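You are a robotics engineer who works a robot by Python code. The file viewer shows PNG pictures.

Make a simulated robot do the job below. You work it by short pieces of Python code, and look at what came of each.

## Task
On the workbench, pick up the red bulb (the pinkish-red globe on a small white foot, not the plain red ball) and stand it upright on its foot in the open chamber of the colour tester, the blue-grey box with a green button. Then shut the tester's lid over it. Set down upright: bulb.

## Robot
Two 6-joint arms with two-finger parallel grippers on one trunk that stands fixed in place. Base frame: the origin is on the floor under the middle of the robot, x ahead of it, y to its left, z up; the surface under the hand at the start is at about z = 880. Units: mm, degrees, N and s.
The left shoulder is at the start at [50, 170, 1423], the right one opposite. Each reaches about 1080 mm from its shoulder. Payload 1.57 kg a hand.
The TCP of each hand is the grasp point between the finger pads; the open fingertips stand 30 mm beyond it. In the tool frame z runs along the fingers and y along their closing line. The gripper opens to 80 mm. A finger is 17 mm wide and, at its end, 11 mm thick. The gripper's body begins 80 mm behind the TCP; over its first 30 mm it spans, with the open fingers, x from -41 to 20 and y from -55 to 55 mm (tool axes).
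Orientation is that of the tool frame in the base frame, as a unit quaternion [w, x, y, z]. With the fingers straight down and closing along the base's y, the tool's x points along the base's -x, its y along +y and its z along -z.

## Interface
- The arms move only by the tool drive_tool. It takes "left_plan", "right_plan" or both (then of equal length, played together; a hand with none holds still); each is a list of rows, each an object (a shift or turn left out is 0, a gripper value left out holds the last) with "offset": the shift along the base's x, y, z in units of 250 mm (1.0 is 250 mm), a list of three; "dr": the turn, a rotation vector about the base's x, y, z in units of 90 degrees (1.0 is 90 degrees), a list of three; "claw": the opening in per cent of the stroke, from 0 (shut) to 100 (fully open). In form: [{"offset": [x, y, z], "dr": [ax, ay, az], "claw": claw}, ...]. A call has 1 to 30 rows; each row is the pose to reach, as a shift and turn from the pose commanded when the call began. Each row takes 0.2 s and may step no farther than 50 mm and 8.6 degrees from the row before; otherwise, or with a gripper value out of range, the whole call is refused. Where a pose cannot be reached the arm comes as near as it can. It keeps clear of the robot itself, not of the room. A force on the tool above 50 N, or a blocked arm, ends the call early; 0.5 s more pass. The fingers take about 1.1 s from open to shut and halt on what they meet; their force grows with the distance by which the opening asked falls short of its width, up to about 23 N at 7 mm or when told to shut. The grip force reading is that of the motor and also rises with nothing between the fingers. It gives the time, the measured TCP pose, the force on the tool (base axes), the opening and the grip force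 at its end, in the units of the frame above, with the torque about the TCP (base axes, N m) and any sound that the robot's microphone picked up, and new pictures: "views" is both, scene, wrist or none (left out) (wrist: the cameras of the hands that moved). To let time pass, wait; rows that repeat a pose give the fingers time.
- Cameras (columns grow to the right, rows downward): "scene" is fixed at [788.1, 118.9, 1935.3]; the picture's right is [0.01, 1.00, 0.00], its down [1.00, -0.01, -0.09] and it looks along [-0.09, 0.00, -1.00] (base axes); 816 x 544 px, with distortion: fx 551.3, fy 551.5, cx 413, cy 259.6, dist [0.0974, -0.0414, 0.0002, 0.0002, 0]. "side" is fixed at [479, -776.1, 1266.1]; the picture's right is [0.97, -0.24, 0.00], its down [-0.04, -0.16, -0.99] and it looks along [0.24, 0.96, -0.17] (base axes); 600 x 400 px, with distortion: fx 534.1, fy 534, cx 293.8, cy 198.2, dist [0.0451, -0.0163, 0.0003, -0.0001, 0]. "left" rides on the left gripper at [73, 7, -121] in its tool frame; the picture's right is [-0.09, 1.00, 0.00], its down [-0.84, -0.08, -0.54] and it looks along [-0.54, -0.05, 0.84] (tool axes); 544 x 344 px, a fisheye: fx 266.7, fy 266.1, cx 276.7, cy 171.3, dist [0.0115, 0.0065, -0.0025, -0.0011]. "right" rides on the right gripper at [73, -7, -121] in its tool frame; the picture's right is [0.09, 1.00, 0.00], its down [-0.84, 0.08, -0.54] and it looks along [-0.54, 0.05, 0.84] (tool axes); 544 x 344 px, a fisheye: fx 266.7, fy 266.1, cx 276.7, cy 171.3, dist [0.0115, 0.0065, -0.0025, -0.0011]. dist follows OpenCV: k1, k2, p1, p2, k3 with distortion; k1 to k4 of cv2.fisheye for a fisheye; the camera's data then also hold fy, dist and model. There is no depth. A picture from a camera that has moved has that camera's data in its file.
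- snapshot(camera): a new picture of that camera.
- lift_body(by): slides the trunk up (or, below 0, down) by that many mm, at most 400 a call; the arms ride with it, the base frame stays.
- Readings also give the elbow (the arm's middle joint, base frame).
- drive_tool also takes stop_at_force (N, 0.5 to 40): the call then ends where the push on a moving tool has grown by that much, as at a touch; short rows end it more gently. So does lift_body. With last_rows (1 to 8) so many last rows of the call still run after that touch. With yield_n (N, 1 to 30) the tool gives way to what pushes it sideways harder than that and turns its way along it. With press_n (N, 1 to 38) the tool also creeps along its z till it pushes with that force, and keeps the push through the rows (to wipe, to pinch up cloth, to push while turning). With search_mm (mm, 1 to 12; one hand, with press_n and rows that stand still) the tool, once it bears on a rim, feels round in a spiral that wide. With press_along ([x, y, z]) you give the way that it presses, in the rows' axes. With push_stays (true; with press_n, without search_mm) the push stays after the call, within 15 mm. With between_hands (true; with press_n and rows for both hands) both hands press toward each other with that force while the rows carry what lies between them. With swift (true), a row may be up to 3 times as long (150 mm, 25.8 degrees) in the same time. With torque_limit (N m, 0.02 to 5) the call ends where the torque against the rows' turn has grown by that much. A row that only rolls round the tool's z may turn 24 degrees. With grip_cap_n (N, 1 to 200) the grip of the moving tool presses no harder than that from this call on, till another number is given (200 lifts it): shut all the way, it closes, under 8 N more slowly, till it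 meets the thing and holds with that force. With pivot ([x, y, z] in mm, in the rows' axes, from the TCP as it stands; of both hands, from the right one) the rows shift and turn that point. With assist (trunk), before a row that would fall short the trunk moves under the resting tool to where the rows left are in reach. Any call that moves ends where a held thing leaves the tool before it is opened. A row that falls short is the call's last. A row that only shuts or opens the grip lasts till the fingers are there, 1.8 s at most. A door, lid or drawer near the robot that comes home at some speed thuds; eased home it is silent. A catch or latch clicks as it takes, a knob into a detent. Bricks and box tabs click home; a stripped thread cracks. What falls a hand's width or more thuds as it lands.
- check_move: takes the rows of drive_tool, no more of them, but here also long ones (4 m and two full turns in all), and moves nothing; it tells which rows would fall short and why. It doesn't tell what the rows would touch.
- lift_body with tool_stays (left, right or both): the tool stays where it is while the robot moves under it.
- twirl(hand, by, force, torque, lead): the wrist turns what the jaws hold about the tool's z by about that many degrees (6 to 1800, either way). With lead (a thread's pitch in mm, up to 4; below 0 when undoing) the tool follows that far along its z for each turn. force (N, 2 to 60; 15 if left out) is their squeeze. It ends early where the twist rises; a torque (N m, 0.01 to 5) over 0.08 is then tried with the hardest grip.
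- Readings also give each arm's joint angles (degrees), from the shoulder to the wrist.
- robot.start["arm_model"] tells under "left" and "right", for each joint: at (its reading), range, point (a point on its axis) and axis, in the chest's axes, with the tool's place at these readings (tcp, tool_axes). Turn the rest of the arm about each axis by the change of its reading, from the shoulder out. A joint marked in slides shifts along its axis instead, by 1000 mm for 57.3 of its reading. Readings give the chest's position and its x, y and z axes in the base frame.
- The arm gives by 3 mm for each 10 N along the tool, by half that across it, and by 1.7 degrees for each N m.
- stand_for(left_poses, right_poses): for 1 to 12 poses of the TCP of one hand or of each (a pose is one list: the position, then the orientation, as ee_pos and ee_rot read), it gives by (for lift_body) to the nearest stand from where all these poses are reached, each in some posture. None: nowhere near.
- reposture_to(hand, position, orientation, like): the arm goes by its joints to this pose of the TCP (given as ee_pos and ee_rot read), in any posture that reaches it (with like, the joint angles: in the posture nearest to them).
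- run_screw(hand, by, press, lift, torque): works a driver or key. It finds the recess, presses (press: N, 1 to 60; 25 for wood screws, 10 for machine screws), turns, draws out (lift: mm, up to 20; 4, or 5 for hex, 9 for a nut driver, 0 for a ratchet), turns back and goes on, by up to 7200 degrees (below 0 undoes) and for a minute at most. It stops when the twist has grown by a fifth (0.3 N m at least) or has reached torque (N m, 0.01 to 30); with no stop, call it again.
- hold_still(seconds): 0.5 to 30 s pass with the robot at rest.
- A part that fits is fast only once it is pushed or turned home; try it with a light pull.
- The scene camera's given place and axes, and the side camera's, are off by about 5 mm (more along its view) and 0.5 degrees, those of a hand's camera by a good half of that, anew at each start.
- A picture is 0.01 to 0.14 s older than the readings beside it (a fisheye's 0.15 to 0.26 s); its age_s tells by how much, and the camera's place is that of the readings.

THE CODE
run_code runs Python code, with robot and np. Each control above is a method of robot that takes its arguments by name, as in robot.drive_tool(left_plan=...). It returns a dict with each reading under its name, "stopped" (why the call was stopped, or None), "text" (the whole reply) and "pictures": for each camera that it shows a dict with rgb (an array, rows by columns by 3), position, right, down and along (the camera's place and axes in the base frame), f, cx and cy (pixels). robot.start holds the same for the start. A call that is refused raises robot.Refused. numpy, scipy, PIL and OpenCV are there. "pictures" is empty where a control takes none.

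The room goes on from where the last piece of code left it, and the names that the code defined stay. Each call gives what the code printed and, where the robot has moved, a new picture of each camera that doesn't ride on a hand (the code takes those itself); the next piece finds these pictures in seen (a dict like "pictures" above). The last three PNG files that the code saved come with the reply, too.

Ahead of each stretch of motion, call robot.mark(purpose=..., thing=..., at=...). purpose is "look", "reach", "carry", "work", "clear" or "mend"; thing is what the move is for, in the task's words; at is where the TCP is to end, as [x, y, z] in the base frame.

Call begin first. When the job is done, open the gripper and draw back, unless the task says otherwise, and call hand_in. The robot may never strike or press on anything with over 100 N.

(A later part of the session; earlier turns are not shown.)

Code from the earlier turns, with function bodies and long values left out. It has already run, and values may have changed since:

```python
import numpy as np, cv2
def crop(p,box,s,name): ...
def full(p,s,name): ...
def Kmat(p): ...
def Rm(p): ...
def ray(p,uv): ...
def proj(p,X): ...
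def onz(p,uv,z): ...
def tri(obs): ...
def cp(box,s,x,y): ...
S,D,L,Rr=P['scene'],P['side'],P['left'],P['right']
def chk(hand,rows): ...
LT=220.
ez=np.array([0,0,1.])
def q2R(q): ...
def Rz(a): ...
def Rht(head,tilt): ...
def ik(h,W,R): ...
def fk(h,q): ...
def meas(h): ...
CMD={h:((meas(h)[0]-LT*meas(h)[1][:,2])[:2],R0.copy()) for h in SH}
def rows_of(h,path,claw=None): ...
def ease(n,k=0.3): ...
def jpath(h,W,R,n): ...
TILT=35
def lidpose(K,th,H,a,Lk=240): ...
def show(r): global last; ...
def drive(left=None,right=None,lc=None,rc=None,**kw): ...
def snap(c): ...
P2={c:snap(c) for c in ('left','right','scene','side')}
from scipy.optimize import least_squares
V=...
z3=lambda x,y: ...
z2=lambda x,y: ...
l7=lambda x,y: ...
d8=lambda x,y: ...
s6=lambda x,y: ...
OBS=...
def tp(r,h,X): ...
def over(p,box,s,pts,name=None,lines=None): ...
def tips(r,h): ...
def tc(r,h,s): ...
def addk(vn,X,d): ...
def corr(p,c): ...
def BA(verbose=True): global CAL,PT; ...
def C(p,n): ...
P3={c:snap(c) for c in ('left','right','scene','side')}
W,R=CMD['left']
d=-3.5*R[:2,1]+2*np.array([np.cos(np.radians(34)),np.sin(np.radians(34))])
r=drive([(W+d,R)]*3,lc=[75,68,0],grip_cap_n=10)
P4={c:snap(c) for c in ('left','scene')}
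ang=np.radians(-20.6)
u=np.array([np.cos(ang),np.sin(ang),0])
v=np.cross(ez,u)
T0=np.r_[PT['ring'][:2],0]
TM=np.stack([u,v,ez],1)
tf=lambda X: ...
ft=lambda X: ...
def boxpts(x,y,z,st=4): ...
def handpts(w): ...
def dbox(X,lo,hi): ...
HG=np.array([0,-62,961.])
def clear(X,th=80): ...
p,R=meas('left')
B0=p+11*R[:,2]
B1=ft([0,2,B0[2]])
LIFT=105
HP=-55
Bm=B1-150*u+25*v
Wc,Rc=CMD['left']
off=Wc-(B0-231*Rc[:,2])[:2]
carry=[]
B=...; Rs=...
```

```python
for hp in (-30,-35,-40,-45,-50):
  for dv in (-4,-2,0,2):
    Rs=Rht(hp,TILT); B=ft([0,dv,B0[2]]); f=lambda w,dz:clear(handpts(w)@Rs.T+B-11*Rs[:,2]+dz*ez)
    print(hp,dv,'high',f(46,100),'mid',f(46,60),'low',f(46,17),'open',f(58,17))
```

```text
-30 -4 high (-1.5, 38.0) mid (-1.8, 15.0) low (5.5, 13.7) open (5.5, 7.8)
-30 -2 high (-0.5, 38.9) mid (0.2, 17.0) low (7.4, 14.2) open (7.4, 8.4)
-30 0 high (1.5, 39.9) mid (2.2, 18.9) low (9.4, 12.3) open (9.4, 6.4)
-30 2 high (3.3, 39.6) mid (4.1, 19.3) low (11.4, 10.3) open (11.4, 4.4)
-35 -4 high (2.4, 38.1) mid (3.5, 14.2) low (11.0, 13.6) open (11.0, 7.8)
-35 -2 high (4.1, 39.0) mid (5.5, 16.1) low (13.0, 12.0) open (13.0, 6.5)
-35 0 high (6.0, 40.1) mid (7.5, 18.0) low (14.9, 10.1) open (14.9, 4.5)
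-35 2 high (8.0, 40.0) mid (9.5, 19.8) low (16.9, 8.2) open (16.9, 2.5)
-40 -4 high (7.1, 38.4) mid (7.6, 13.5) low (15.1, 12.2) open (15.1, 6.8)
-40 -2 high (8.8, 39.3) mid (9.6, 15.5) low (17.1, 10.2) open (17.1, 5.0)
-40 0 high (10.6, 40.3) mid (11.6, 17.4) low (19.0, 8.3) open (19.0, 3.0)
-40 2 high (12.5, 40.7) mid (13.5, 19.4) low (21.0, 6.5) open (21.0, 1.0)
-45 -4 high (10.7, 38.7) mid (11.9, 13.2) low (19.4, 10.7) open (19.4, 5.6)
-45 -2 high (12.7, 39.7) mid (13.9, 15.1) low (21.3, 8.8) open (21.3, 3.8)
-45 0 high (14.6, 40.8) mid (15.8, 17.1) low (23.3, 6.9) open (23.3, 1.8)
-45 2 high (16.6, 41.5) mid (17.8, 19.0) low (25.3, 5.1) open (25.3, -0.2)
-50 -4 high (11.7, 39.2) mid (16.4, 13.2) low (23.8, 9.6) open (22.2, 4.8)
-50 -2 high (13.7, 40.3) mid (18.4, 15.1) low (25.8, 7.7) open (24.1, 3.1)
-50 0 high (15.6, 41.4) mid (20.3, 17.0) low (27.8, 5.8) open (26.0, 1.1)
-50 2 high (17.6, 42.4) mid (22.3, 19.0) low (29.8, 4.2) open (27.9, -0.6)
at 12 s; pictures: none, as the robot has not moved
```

```python
B1=ft([0,-3.5,B0[2]]); LIFT=102; HP=-43; Bm=B1-150*u+45*v
carry=[]; cl=[]
for s in ease(18):
    B=(1-s)**2*B0+2*s*(1-s)*Bm+s*s*B1; sh=1-(1-s)**1.5; Rs=Rht(34+(HP-34)*sh,TILT); Ws=B-231*Rs[:,2]
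    carry.append((Ws[:2]+off,Rs)); cl.append(clear(handpts(46)@Rs.T+B-11*Rs[:,2]+LIFT*ez))
print(cl)
t=robot.check_move(left_plan=rows_of('left',carry))['text']; print(t)
assert min(c[0] for c in cl)>8 and 'every row' in t
robot.mark(purpose='carry',thing='red bulb',at=[float(x) for x in (B1-11*Rs[:,2]+18*ez).round(1)])
r=robot.lift_body(by=LIFT); show(r)
assert r['stopped'] is None and r['left_gripper_width']>43
P5={c:snap(c) for c in ('left','side')}; r5=r
full(P5['left'],2,'a.png'); crop(P5['side'],(225,220,325,300),10,'b.png')
```

```text
[(195.3, 202.9), (187.1, 194.8), (173.7, 181.7), (155.9, 164.4), (134.6, 143.8), (111.1, 121.5), (89.7, 101.8), (70.2, 84.8), (52.3, 70.3), (35.2, 56.8), (21.7, 42.3), (18.9, 36.1), (16.7, 36.2), (16.5, 41.6), (14.7, 42.9), (12.6, 41.7), (10.9, 40.9), (10.3, 40.6)]
left 18 rows; max step 32.1 8.1
every row is in reach
t: 13.8
left_ee_pos: [661.9, 92.3, 1026.4]
left_ee_rot: [0.287, -0.278, 0.913, 0.089]
left_ft_force: [0.0, 0.3, 1.0]
left_moment: [0.01, 0.04, 0.0]
left_gripper_width: 45.6
left_finger_force: 8.6
left_joint angles: [-16.4, 0.0, 3.1, 4.2, -28.5, -68.6, 55.8]
left_elbow: [458.5, 49.1, 1204.6]
right_ee_pos: [926.8, 16.9, 1160.3]
right_ee_rot: [0.442, -0.332, 0.702, 0.449]
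right_ft_force: [0.3, 0.1, -0.5]
right_moment: [-0.01, 0.01, -0.03]
right_gripper_width: 44.1
right_finger_force: 0.0
right_joint angles: [1.1, 0.0, 10.6, 12.7, 77.5, -72.3, -66.1]
right_elbow: [757.3, -182.0, 1208.6]
trunk travel left (down, up): [-714.0, 256.0]
chest position: [1.8, 0.2, 1206.9]
chest axes: [[1.0, 0.0, -0.0008], [0.0, 1.0, 0.0002], [0.0008, -0.0002, 1.0]]
at 14 s; pictures: scene, side, a.png, b.png
```

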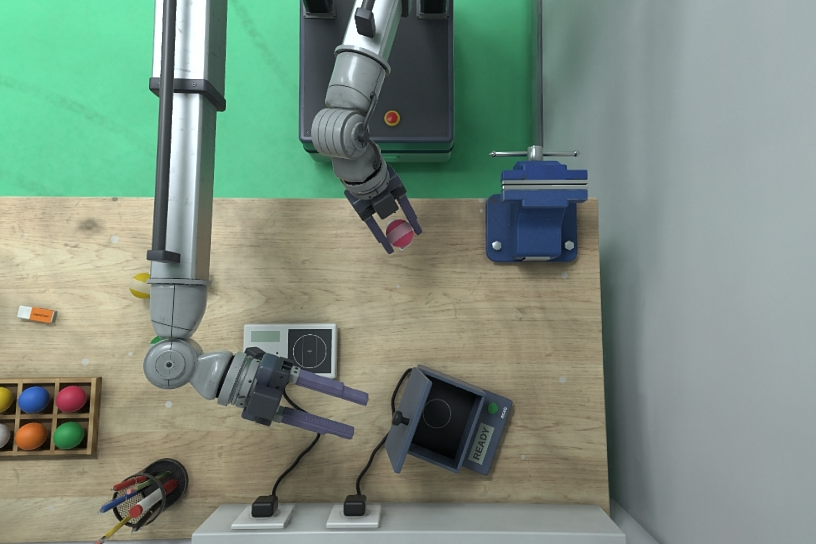

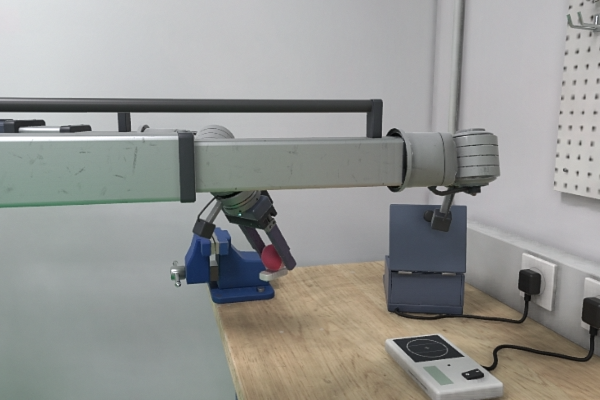

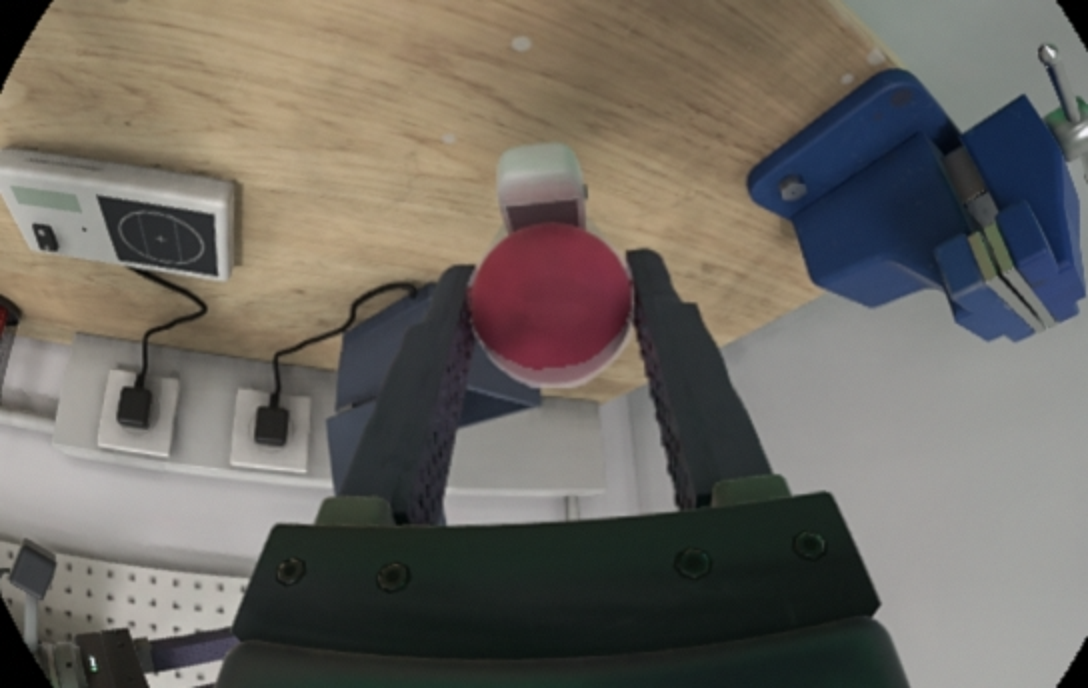

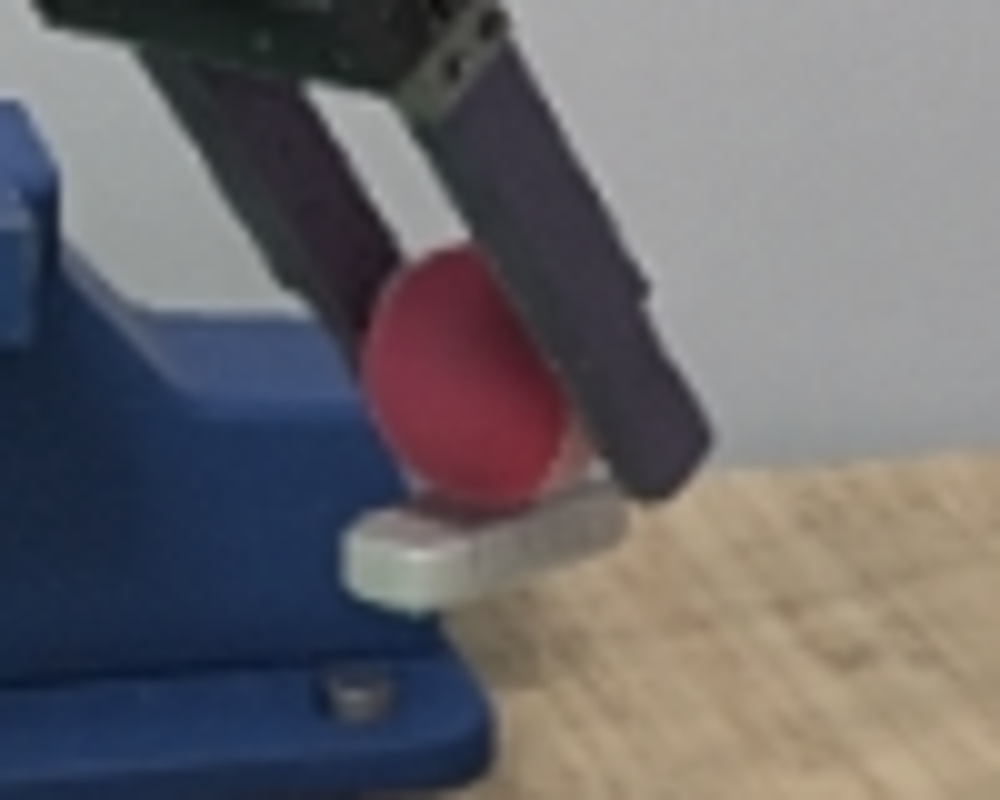

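```python
r=drive(carry)
P6={c:snap(c) for c in ('left','side','scene')}; r6=r
p,R=meas('left'); print('bulb in tester frame',tf(p+11*R[:,2]).round(1))
full(P6['left'],3,'a.png'); crop(P6['scene'],(370,320,560,490),6,'b.png')
```

```text
left 18 rows; max step 32.1 8.1
t: 17.9
left_ee_pos: [975.7, 159.3, 1026.6]
left_ee_rot: [0.28, 0.349, 0.887, -0.112]
left_ft_force: [0.0, 0.2, 0.1]
left_moment: [0.02, -0.02, 0.0]
left_gripper_width: 45.6
left_finger_force: 8.2
left_joint angles: [5.2, 0.0, 12.0, 13.0, 27.8, -67.6, -53.9]
left_elbow: [783.9, 236.9, 1206.9]
right_ee_pos: [927.4, 16.9, 1161.7]
right_ee_rot: [0.442, -0.332, 0.702, 0.45]
right_ft_force: [0.1, 0.0, -0.2]
right_moment: [-0.01, -0.03, 0.01]
right_gripper_width: 44.1
right_finger_force: 0.0
right_joint angles: [1.1, 0.0, 10.6, 12.7, 77.6, -72.3, -66.1]
right_elbow: [755.0, -183.0, 1209.5]
left joints allow a turn about the tool's z of: [110.0, -220.0]
trunk travel left (down, up): [-714.0, 256.0]
chest position: [2.2, 0.6, 1207.0]
chest axes: [[1.0, 0.0, -0.0012], [0.0, 1.0, -0.0001], [0.0012, 0.0001, 1.0]]
stopped: None
bulb in tester frame [   1.2   -4.3 1017.6]
at 18 s; pictures: scene, side, a.png, b.png
```

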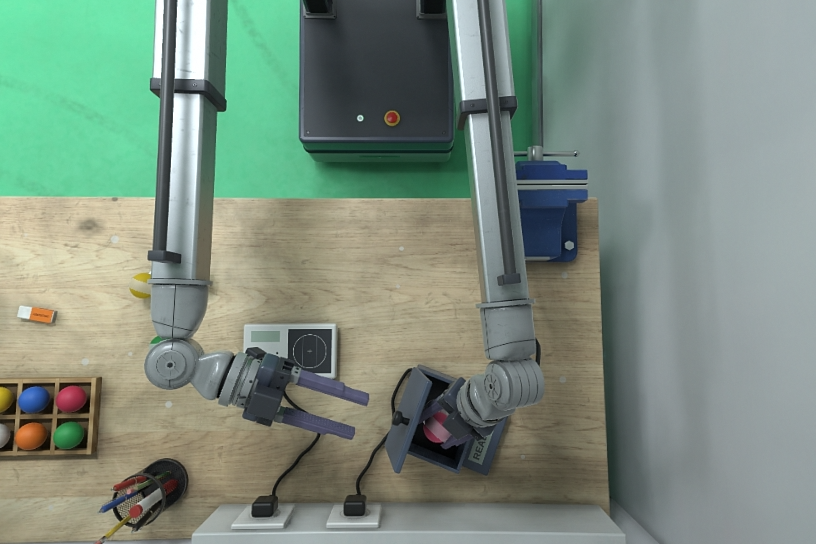

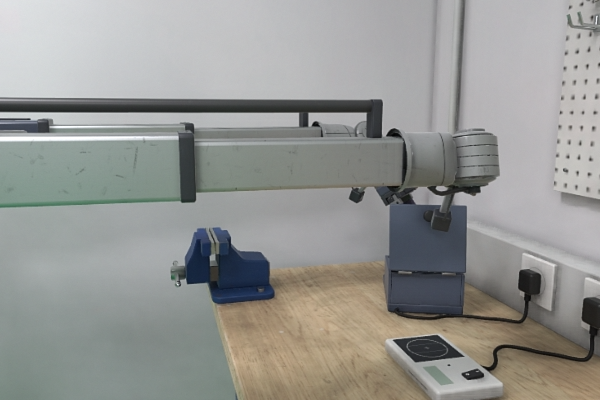

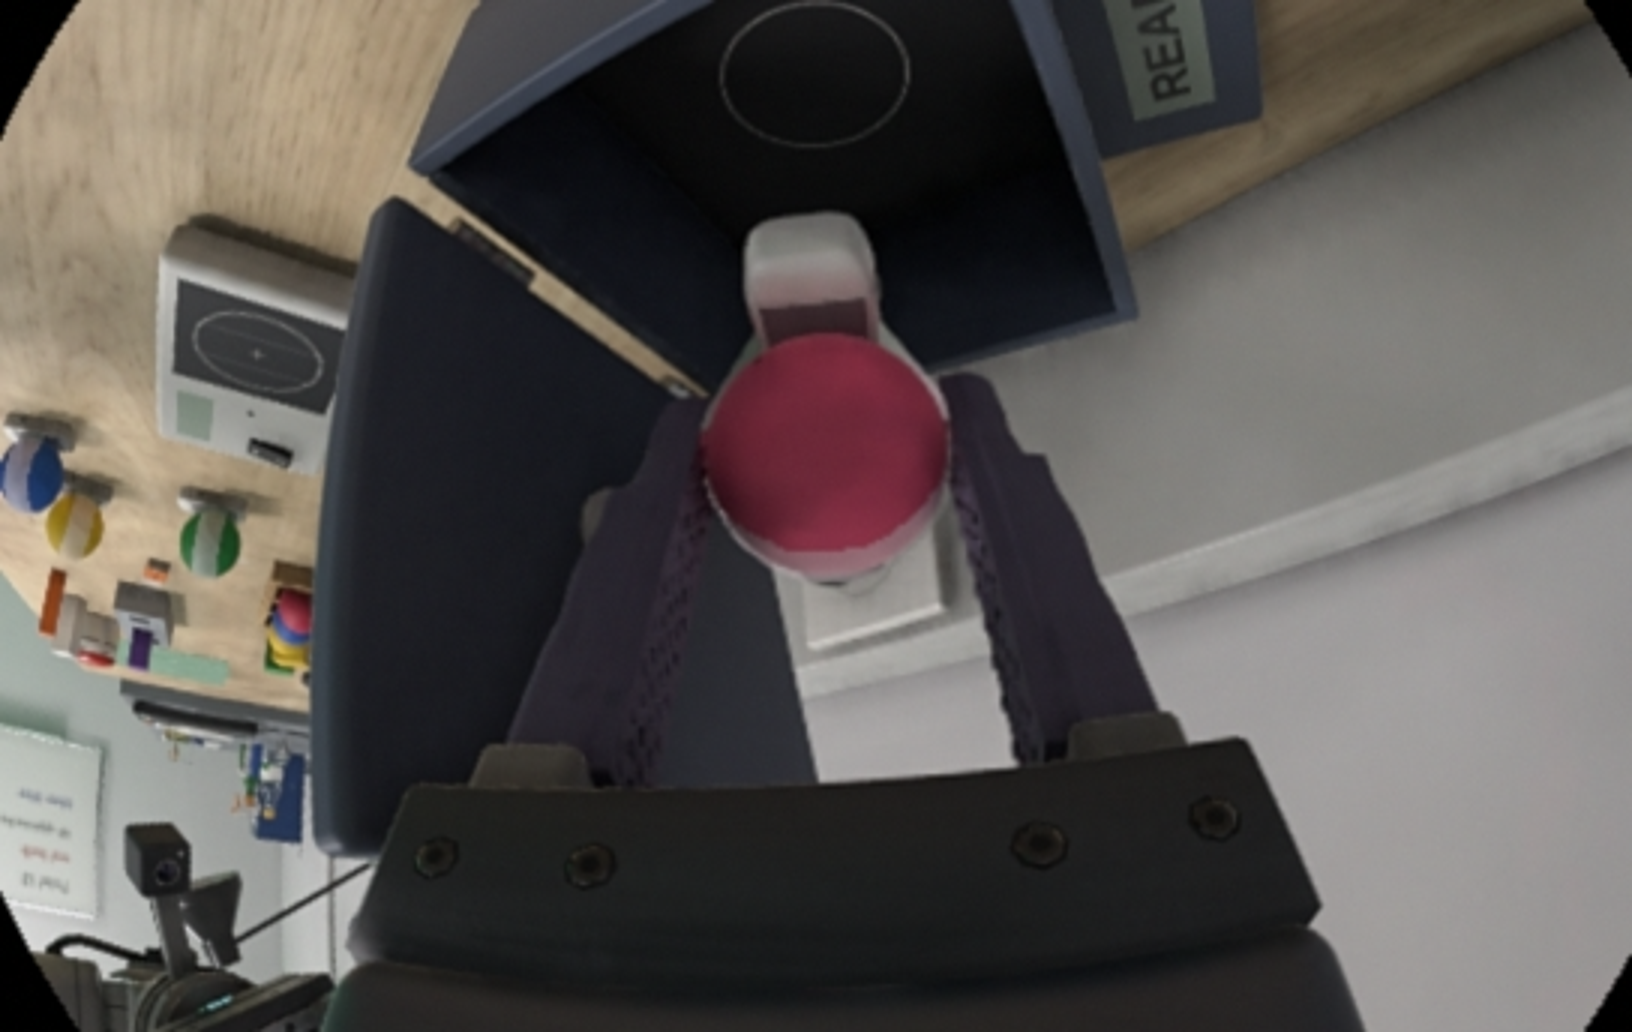

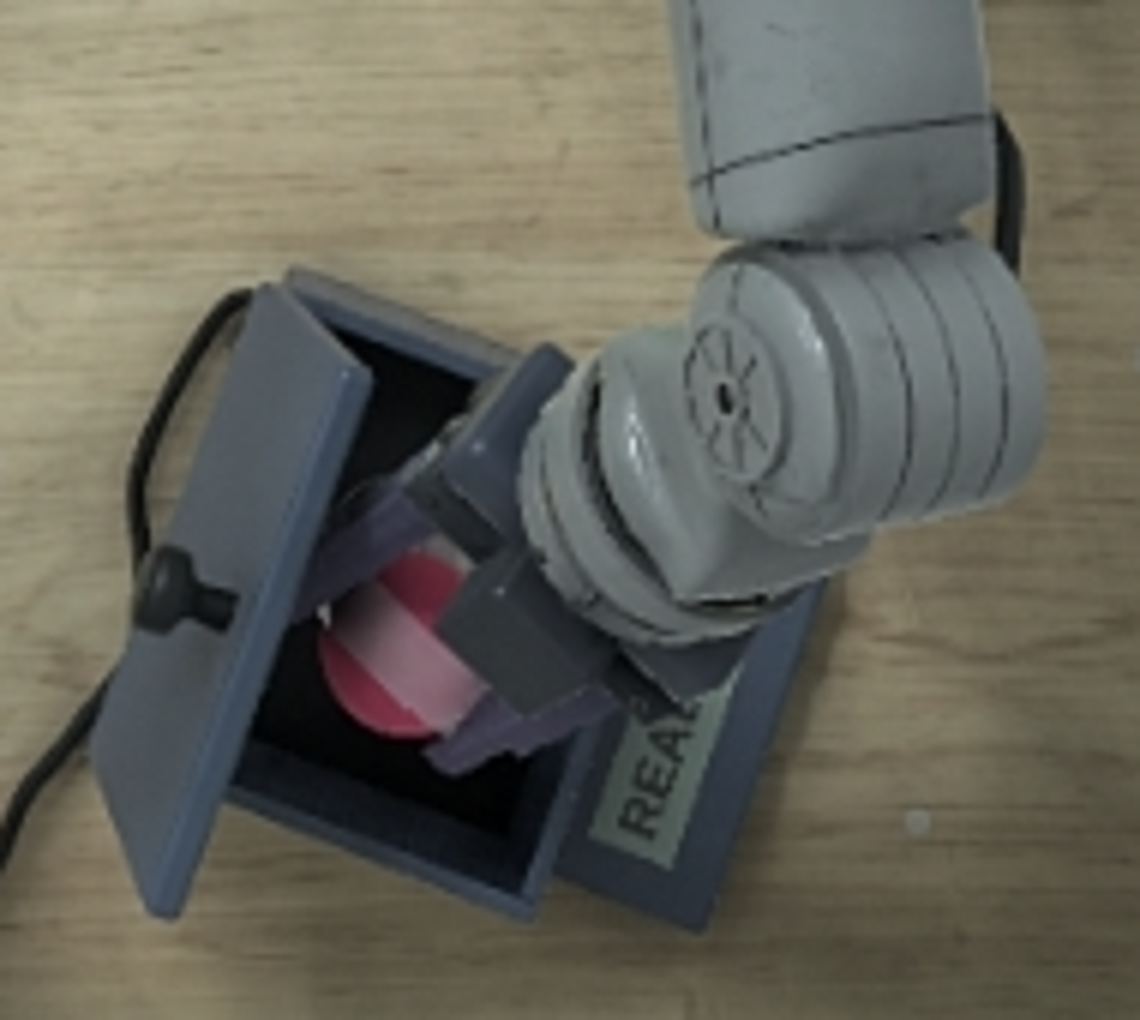

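```python
V['L6']=(P6['left'],'left')
OBS['bulb'].pop('L3',None)
OBS['scale']['L6']=z3(257,354); OBS['led']['L6']=z3(250,413); OBS['rimFF']['L6']=z3(1138,318)
OBS['rimBN']={'L6':z3(410,165),'L0':l7(264,222),'L2':z3(635,667)}
BA(False)
def ringpts(p,c,r0,r1,n=36):
    g=np.asarray(p['rgb']).astype(float).mean(2); from scipy.ndimage import map_coordinates
    out=[]
    for a in np.linspace(0,2*np.pi,n,endpoint=False):
        rr=np.arange(r0,r1,0.1); x=c[0]+rr*np.cos(a); y=c[1]+rr*np.sin(a)
        val=map_coordinates(g,[y,x],order=3,mode='nearest'); i=val.argmax()
        if 3<i<len(rr)-4 and y[i]>0.5: out.append((x[i],y[i]))
    return out
RP=[(C(P6['left'],'left'),ringpts(P6['left'],z3(815,74),21,34)),(C(S,'scene'),ringpts(S,s6(402,381),12.5,15.8)),(C(L,'left'),ringpts(L,l7(451,393),10,15.5))]
def rres(x): return np.concatenate([[np.linalg.norm(onz(p,q,x[2])[:2]-x[:2])-x[3] for q in pts] for p,pts in RP])
s=least_squares(rres,[981,160,898,26],loss='soft_l1'); print(s.x,[len(a[1]) for a in RP],np.std(s.fun))
for k in ('knob','lidN','lidF','lidBN','lidBF','hN','hF','rimFN','rimFF','rimBN','ring','spA'): print(k,tf(PT[k]).round(1))
rim=[ft(x) for x in [(-68.5,-61,961),(68.5,-61,961),(68.5,61,961),(-68.5,61,961),(-68.5,-61,961)]]
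over(C(P6['left'],'left'),(90,0,420,220),5,[ft((1,-4,z)) for z in (898,920,940,960,982,1017)],'a.png',[rim])
over(C(D,'side'),(375,255,480,325),10,[ft((a,-61,z)) for a in (-68.5,0,68.5) for z in (880.5,884,896,900,961)],'b.png')
over(C(P2['left'],'left'),(185,155,305,265),10,[ft((-68.5,a,z)) for a in (-61,0,61,100,120) for z in (880.5,884,896,900,961)],'c.png')
```

```text
{'scene': array([ 3.81, -1.04,  4.64,  0.26,  0.34,  0.38]), 'side': array([-2.59,  0.4 ,  2.77, -0.24, -0.39,  0.22]), 'left': array([ 2.62,  0.3 , -3.05,  0.17,  0.12, -0.17]), 'right': array([ 1.42,  1.  , -3.64,  0.63, -0.27,  0.19])}
[980.98075499 159.43936234 903.59318314  25.03569853] [36, 31, 36] 0.5199538783473671
knob [-3.0000e-01 -7.0300e+01  1.0748e+03]
lidN [ -69.6  -46.8 1090.5]
lidF [  69.   -46.3 1090.4]
lidBN [-68.7 -70.1 970.7]
lidBF [ 68.4 -70.6 971.6]
hN [-40.2 -66.6 966.2]
hF [ 39.7 -67.8 966.4]
rimFN [-67.6  61.5 961.5]
rimFF [ 69.4  61.8 962.9]
rimBN [-68.  -60.8 962.1]
ring [6.000e-01 6.000e-01 8.998e+02]
spA [-190.5 -149.   880.5]
at 18 s; pictures: a.png, b.png, c.png
```

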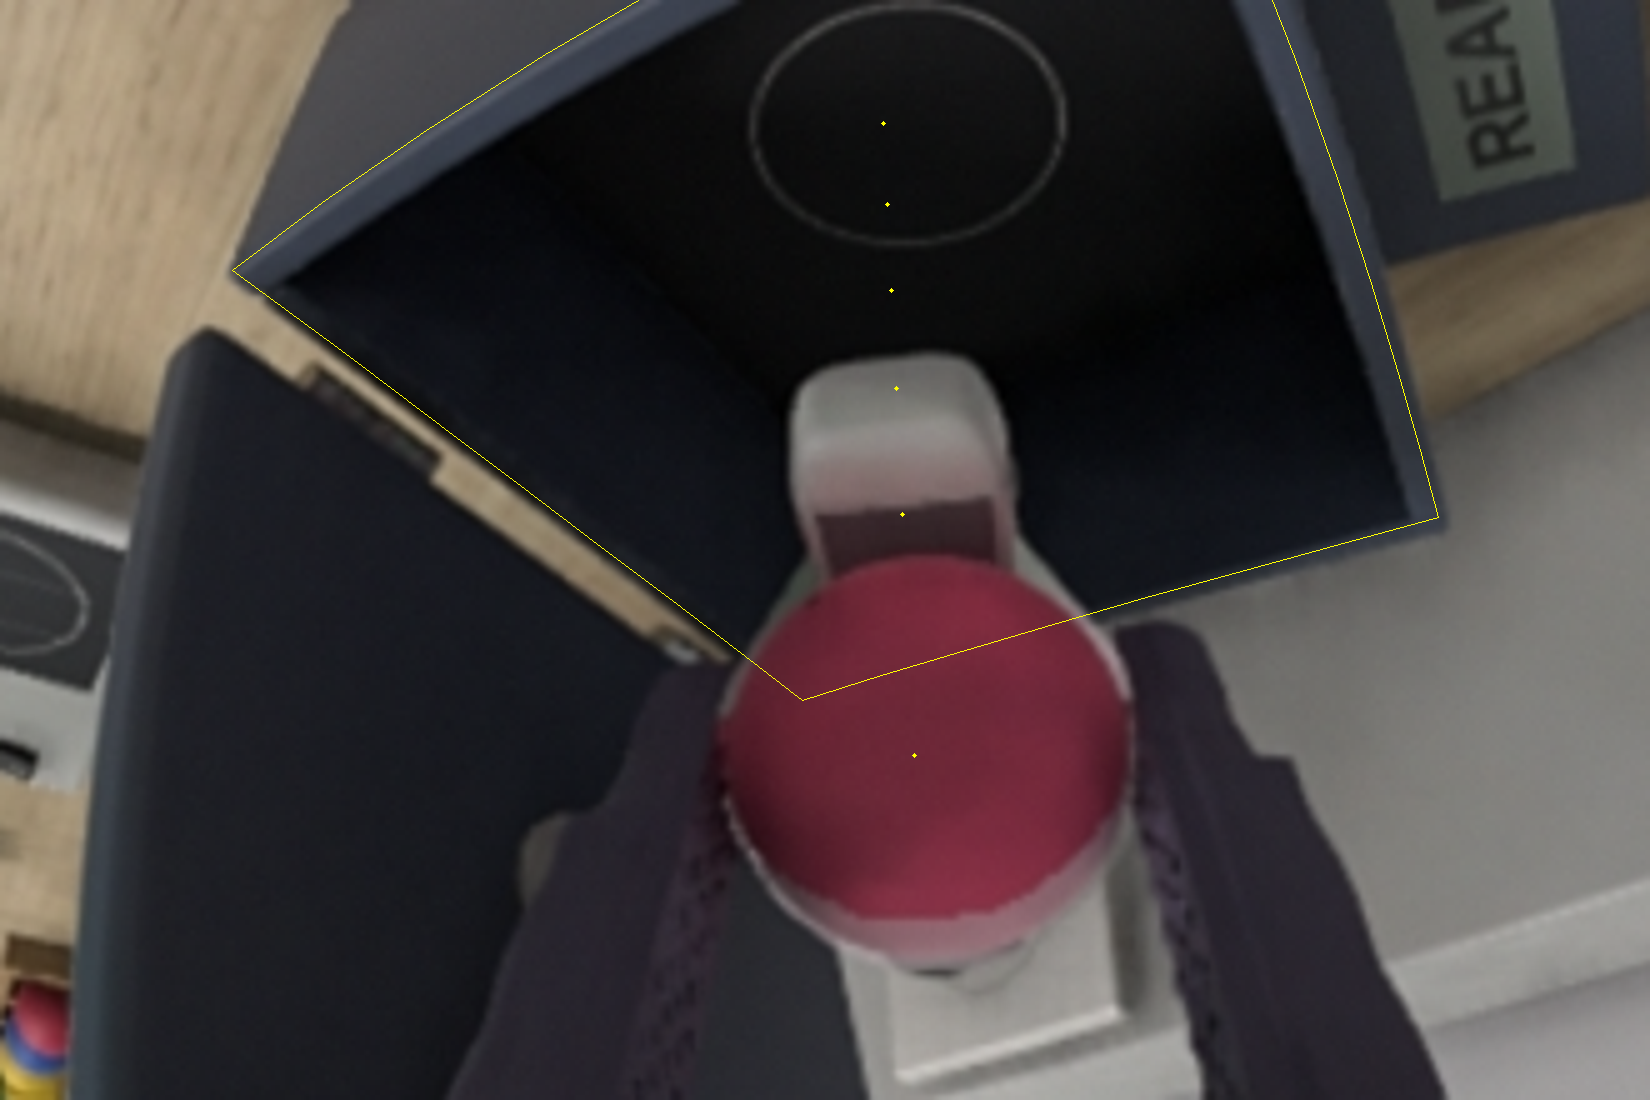

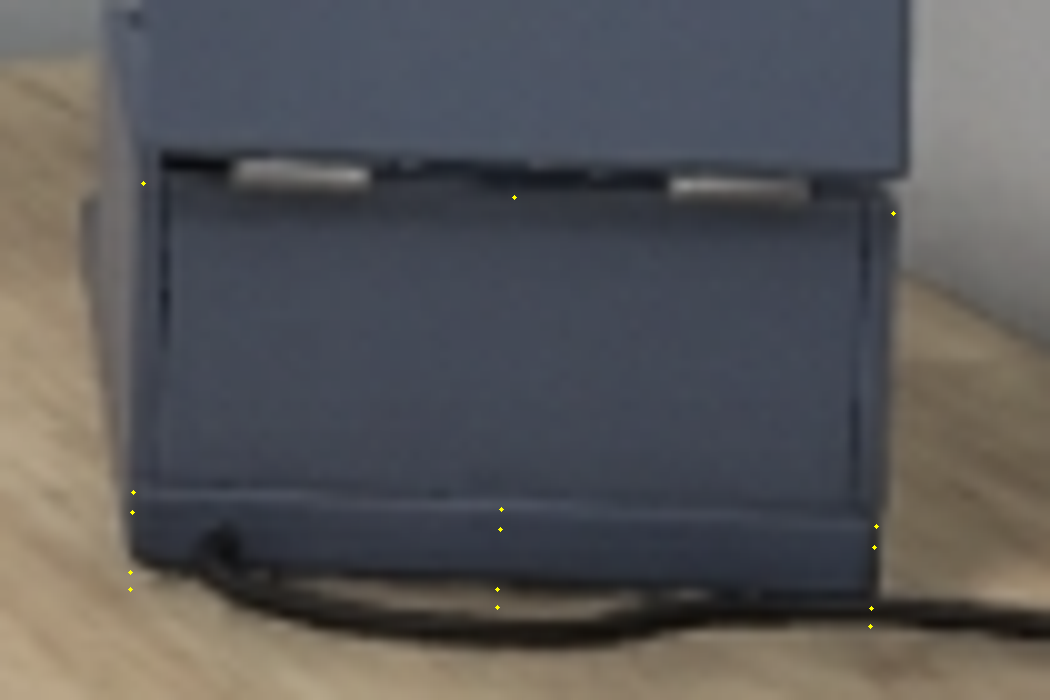

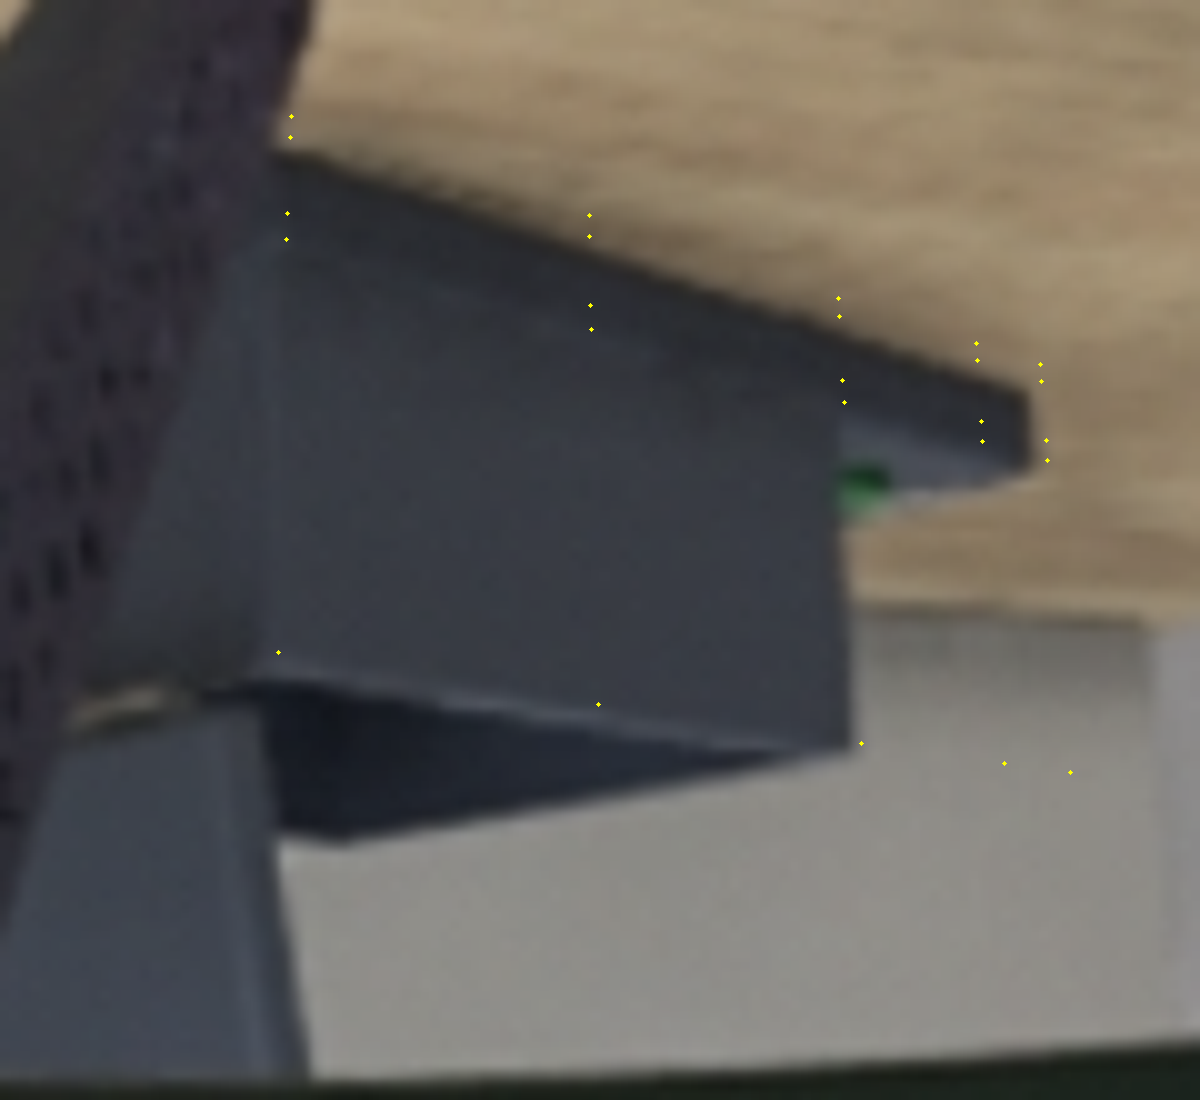

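```python
r=robot.lift_body(by=-74); show(r)
assert r['stopped'] is None and np.linalg.norm(r['left_ft_force'])<2.5
P7={c:snap(c) for c in ('left',)}; r7=r
r=robot.lift_body(by=-7,stop_at_force=2); show(r); print(r['stopped'])
P8={c:snap(c) for c in ('left','right','scene')}; r8=r
full(P7['left'],2,'a.png'); full(P8['left'],3,'b.png'); crop(P8['scene'],(370,320,560,490),6,'c.png')
```

```text
t: 19.3
left_ee_pos: [974.9, 159.9, 952.6]
left_ee_rot: [0.28, 0.349, 0.887, -0.112]
left_ft_force: [0.6, -0.8, 0.2]
left_moment: [0.02, 0.01, -0.04]
left_gripper_width: 45.6
left_finger_force: 8.2
left_joint angles: [5.2, 0.0, 12.0, 13.0, 27.8, -67.5, -53.8]
left_elbow: [782.3, 238.5, 1132.1]
right_ee_pos: [926.6, 18.8, 1086.6]
right_ee_rot: [0.441, -0.333, 0.702, 0.45]
right_ft_force: [0.0, -0.8, 0.1]
right_moment: [0.03, -0.02, 0.01]
right_gripper_width: 44.1
right_finger_force: 0.2
right_joint angles: [1.1, 0.0, 10.6, 12.7, 77.6, -72.3, -66.1]
right_elbow: [754.9, -182.3, 1132.3]
trunk travel left (down, up): [-640.0, 330.0]
chest position: [1.9, 0.2, 1133.3]
chest axes: [[1.0, 0.0, -0.0011], [0.0, 1.0, -0.0001], [0.0011, 0.0001, 1.0]]
t: 20.6
left_ee_pos: [976.7, 159.5, 947.1]
left_ee_rot: [0.28, 0.349, 0.887, -0.112]
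left_ft_force: [0.2, 0.1, -1.1]
left_moment: [0.0, 0.02, -0.01]
left_gripper_width: 45.6
left_finger_force: 8.7
left_joint angles: [5.2, 0.0, 12.0, 13.0, 27.8, -67.6, -53.8]
left_elbow: [782.6, 237.3, 1129.5]
right_ee_pos: [928.0, 18.5, 1082.2]
right_ee_rot: [0.441, -0.332, 0.702, 0.45]
right_ft_force: [1.1, 0.4, 0.1]
right_moment: [0.01, 0.02, 0.01]
right_gripper_width: 44.1
right_finger_force: 0.1
right_joint angles: [1.1, 0.0, 10.6, 12.7, 77.6, -72.3, -66.1]
right_elbow: [756.3, -182.2, 1130.7]
trunk travel left (down, up): [-634.0, 336.0]
chest position: [2.3, -0.3, 1127.2]
chest axes: [[1.0, 0.0, -0.0011], [0.0, 1.0, -0.0001], [0.0011, 0.0001, 1.0]]
stopped: the force on the tool changed by as much as was asked; the commanded pose is now the measured one
the force on the tool changed by as much as was asked; the commanded pose is now the measured one
at 21 s; pictures: scene, side, a.png, b.png, c.png
```

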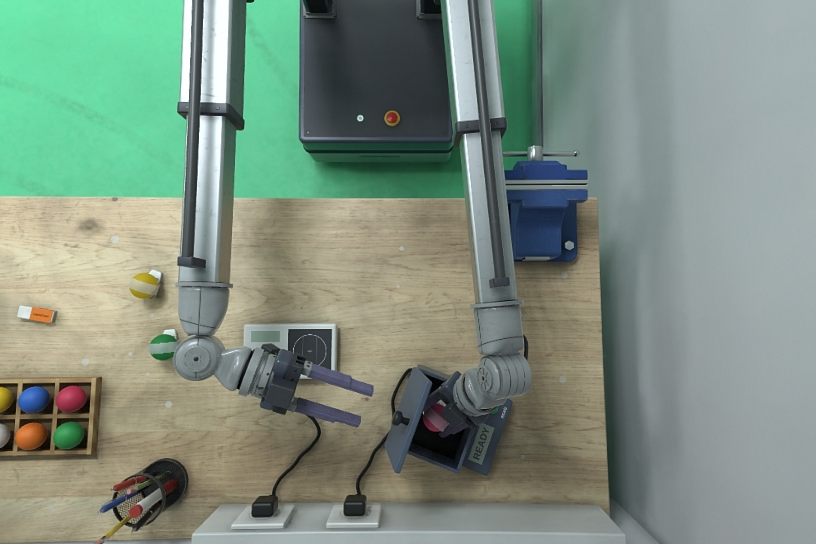

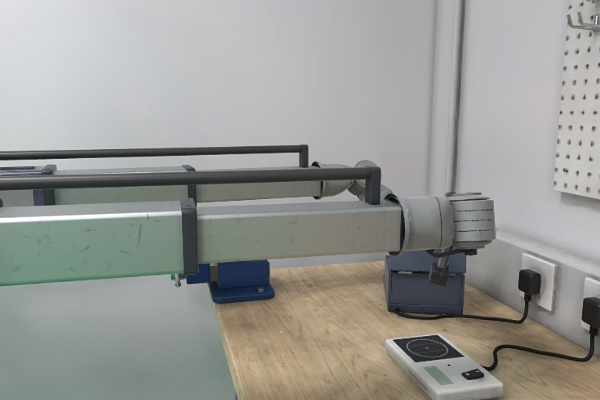

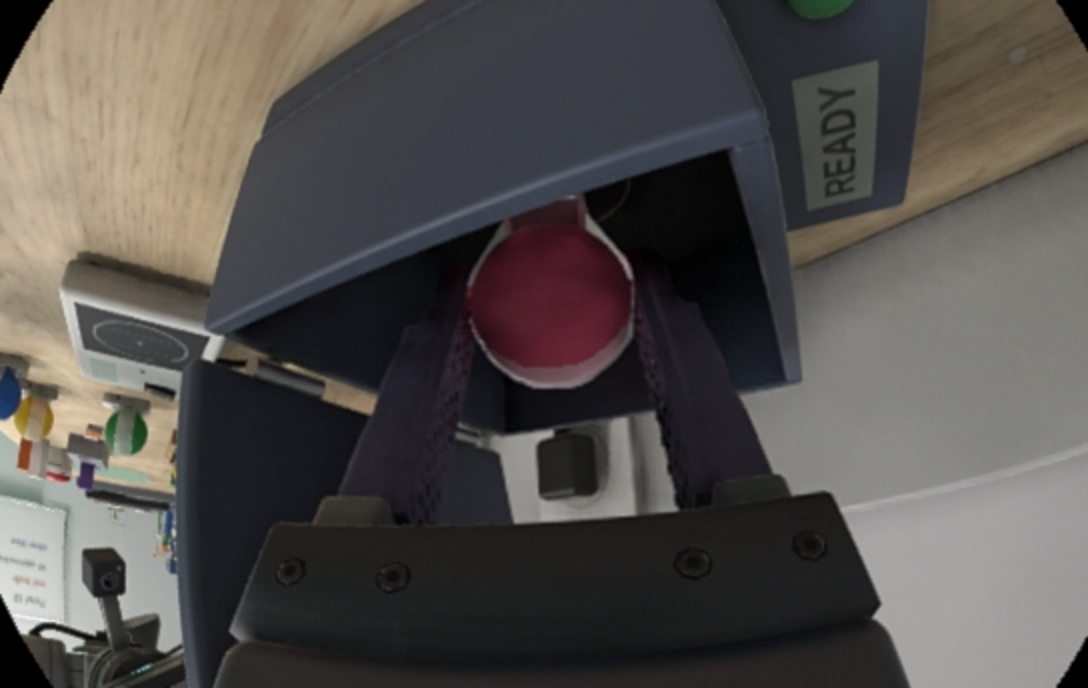

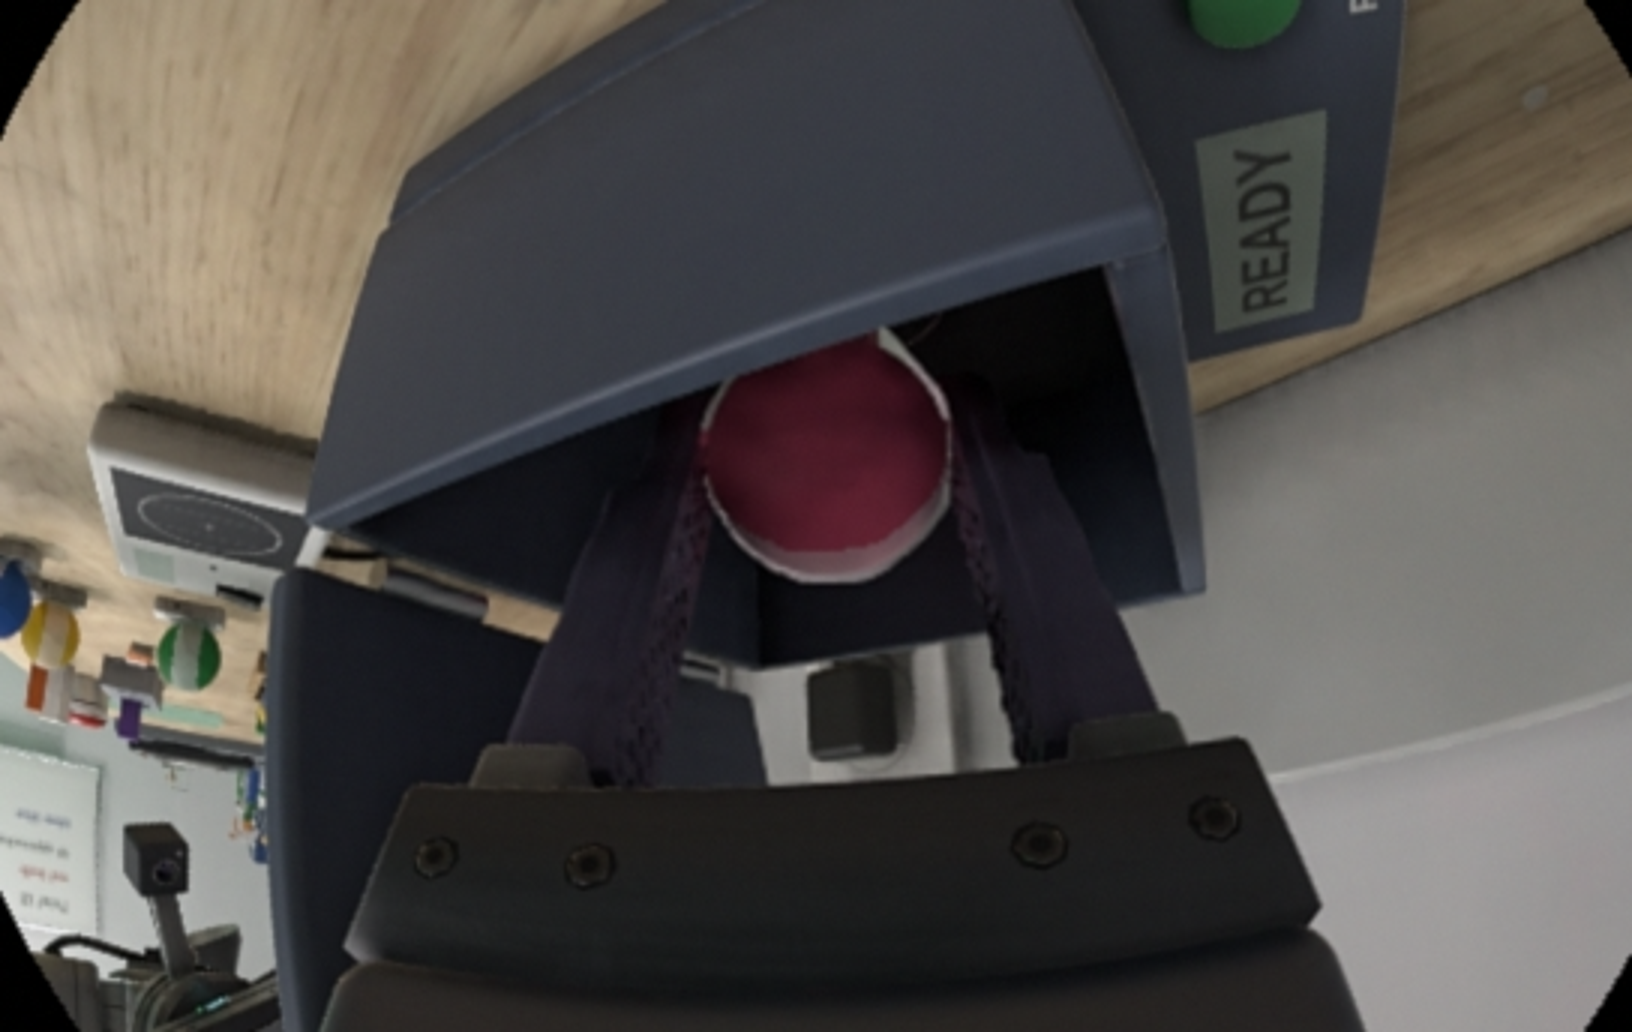

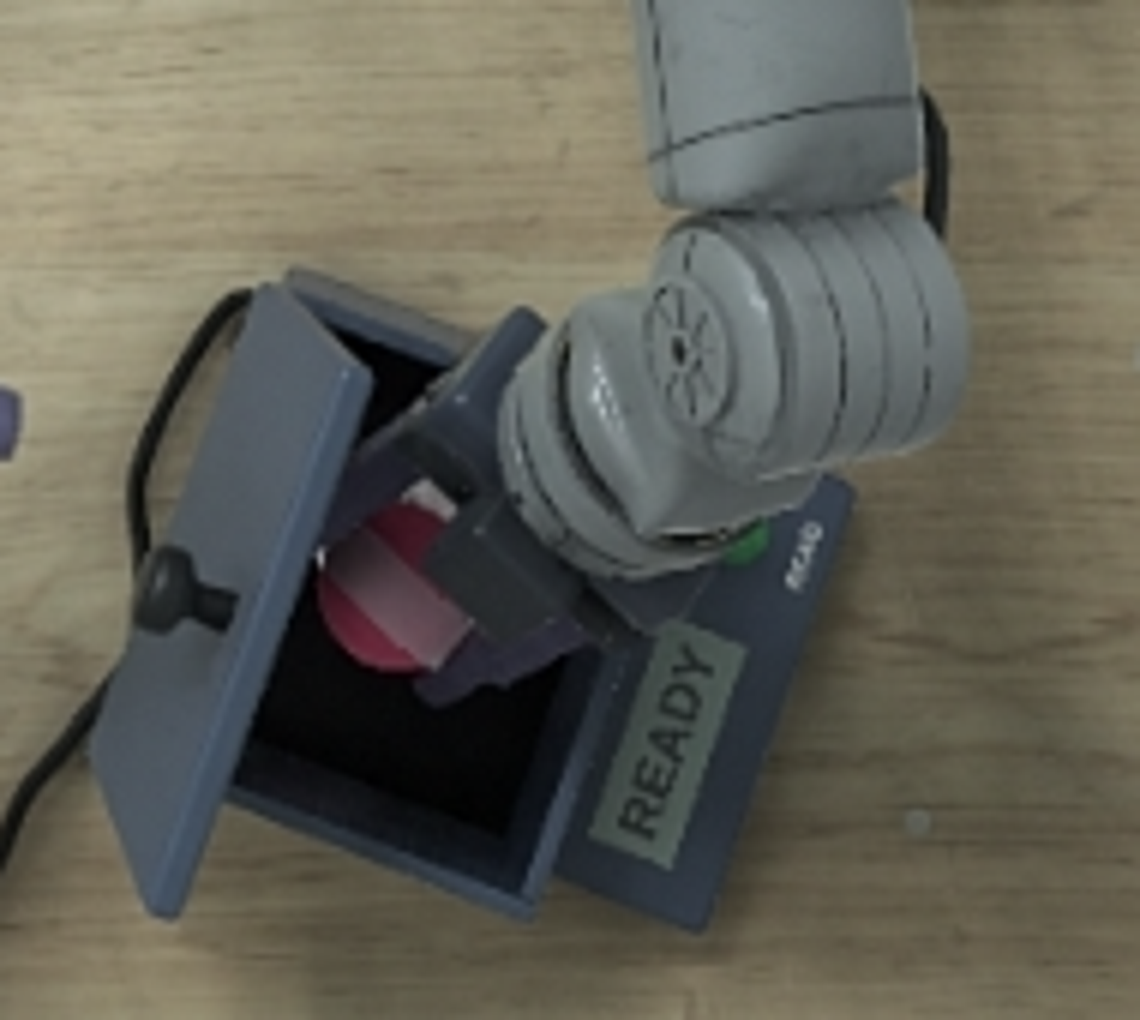

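```python
Wc,Rc=CMD['left']; p,R=meas('left'); Wm=p-LT*R[:,2]; H=Wm[2]; print('wrist',Wm,Wc)
hd=np.array([np.cos(np.radians(HP)),np.sin(np.radians(HP))])
F0=np.array([0,H-250*np.cos(np.radians(TILT))]); F1=F0+[0,55]; F2=np.array([-35,993.]); F3=np.array([-150,993.])
out=[];cl=[]
for s in ease(14,0.35):
    F=(1-s)**3*F0+3*s*(1-s)**2*F1+3*s*s*(1-s)*F2+s**3*F3
    t=np.degrees(np.arccos((H-F[1])/250)); Rs=Rht(HP,t)
    dW=hd*(F[0]+250*(np.sin(np.radians(TILT))-np.sin(np.radians(t))))
    out.append((Wc+dW,Rs)); pt=Wm+np.r_[dW,0]+LT*Rs[:,2]; X=handpts(58)@Rs.T+pt; cl.append(clear(X))
print(cl); print('end wrist',out[-1][0],'tilt',t,'max u',tf(X)[:,0].max(),'lowest by the vice',X[X[:,0]<730][:,2].min())
tx=robot.check_move(left_plan=rows_of('left',out))['text']; print(tx)
assert 'every row' in tx and min(min(c) for c in cl)>4
robot.mark(purpose='clear',thing='red bulb',at=[float(x) for x in pt.round(1)])
r=drive([(Wc,Rc)],lc=72)
P9={c:snap(c) for c in ('left','scene')}; r9=r
full(P9['left'],3,'a.png'); crop(P9['scene'],(370,320,560,490),6,'b.png')
```

```text
wrist [ 884.57554752  246.25032066 1127.06518308] [883.34977917 246.01026533]
[(18.0, 6.5), (18.7, 7.0), (18.4, 8.0), (18.3, 9.6), (18.1, 13.3), (19.9, 15.6), (23.5, 15.2), (29.0, 17.1), (36.5, 20.7), (48.5, 23.2), (65.3, 32.4), (80.5, 46.0), (90.6, 55.5), (94.1, 58.7)]
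end wrist [724.19332754 394.42605753] tilt 57.5705483684093 max u -107.22077833855387 lowest by the vice 998.0208954301692
left 14 rows; max step 24.7 3.7
every row is in reach
left 1 rows; max step 0 0
t: 21.5
left_ee_pos: [976.7, 159.6, 947.2]
left_ee_rot: [0.28, 0.349, 0.887, -0.112]
left_ft_force: [0.2, -0.2, 0.1]
left_mean force: [0.19, -0.25, -0.16]
left_moment: [0.01, 0.01, -0.01]
left_gripper_width: 57.9
left_finger_force: 0.1
left_joint angles: [5.3, 0.0, 12.0, 13.0, 27.8, -67.6, -53.8]
left_elbow: [782.4, 240.6, 1127.9]
right_ee_pos: [928.0, 18.5, 1082.2]
right_ee_rot: [0.441, -0.332, 0.702, 0.45]
right_ft_force: [0.2, -0.1, 0.3]
right_mean force: [0.03, -0.3, 0.22]
right_moment: [0.0, 0.03, -0.01]
right_gripper_width: 44.1
right_finger_force: 0.1
right_joint angles: [1.1, 0.0, 10.6, 12.7, 77.6, -72.3, -66.1]
right_elbow: [756.3, -182.2, 1130.7]
left joints allow a turn about the tool's z of: [110.0, -220.0]
trunk travel left (down, up): [-634.0, 336.0]
chest position: [2.3, -0.3, 1127.2]
chest axes: [[1.0, 0.0, -0.0012], [0.0, 1.0, -0.0001], [0.0012, 0.0001, 1.0]]
stopped: None
at 21 s; pictures: scene, side, a.png, b.png
```

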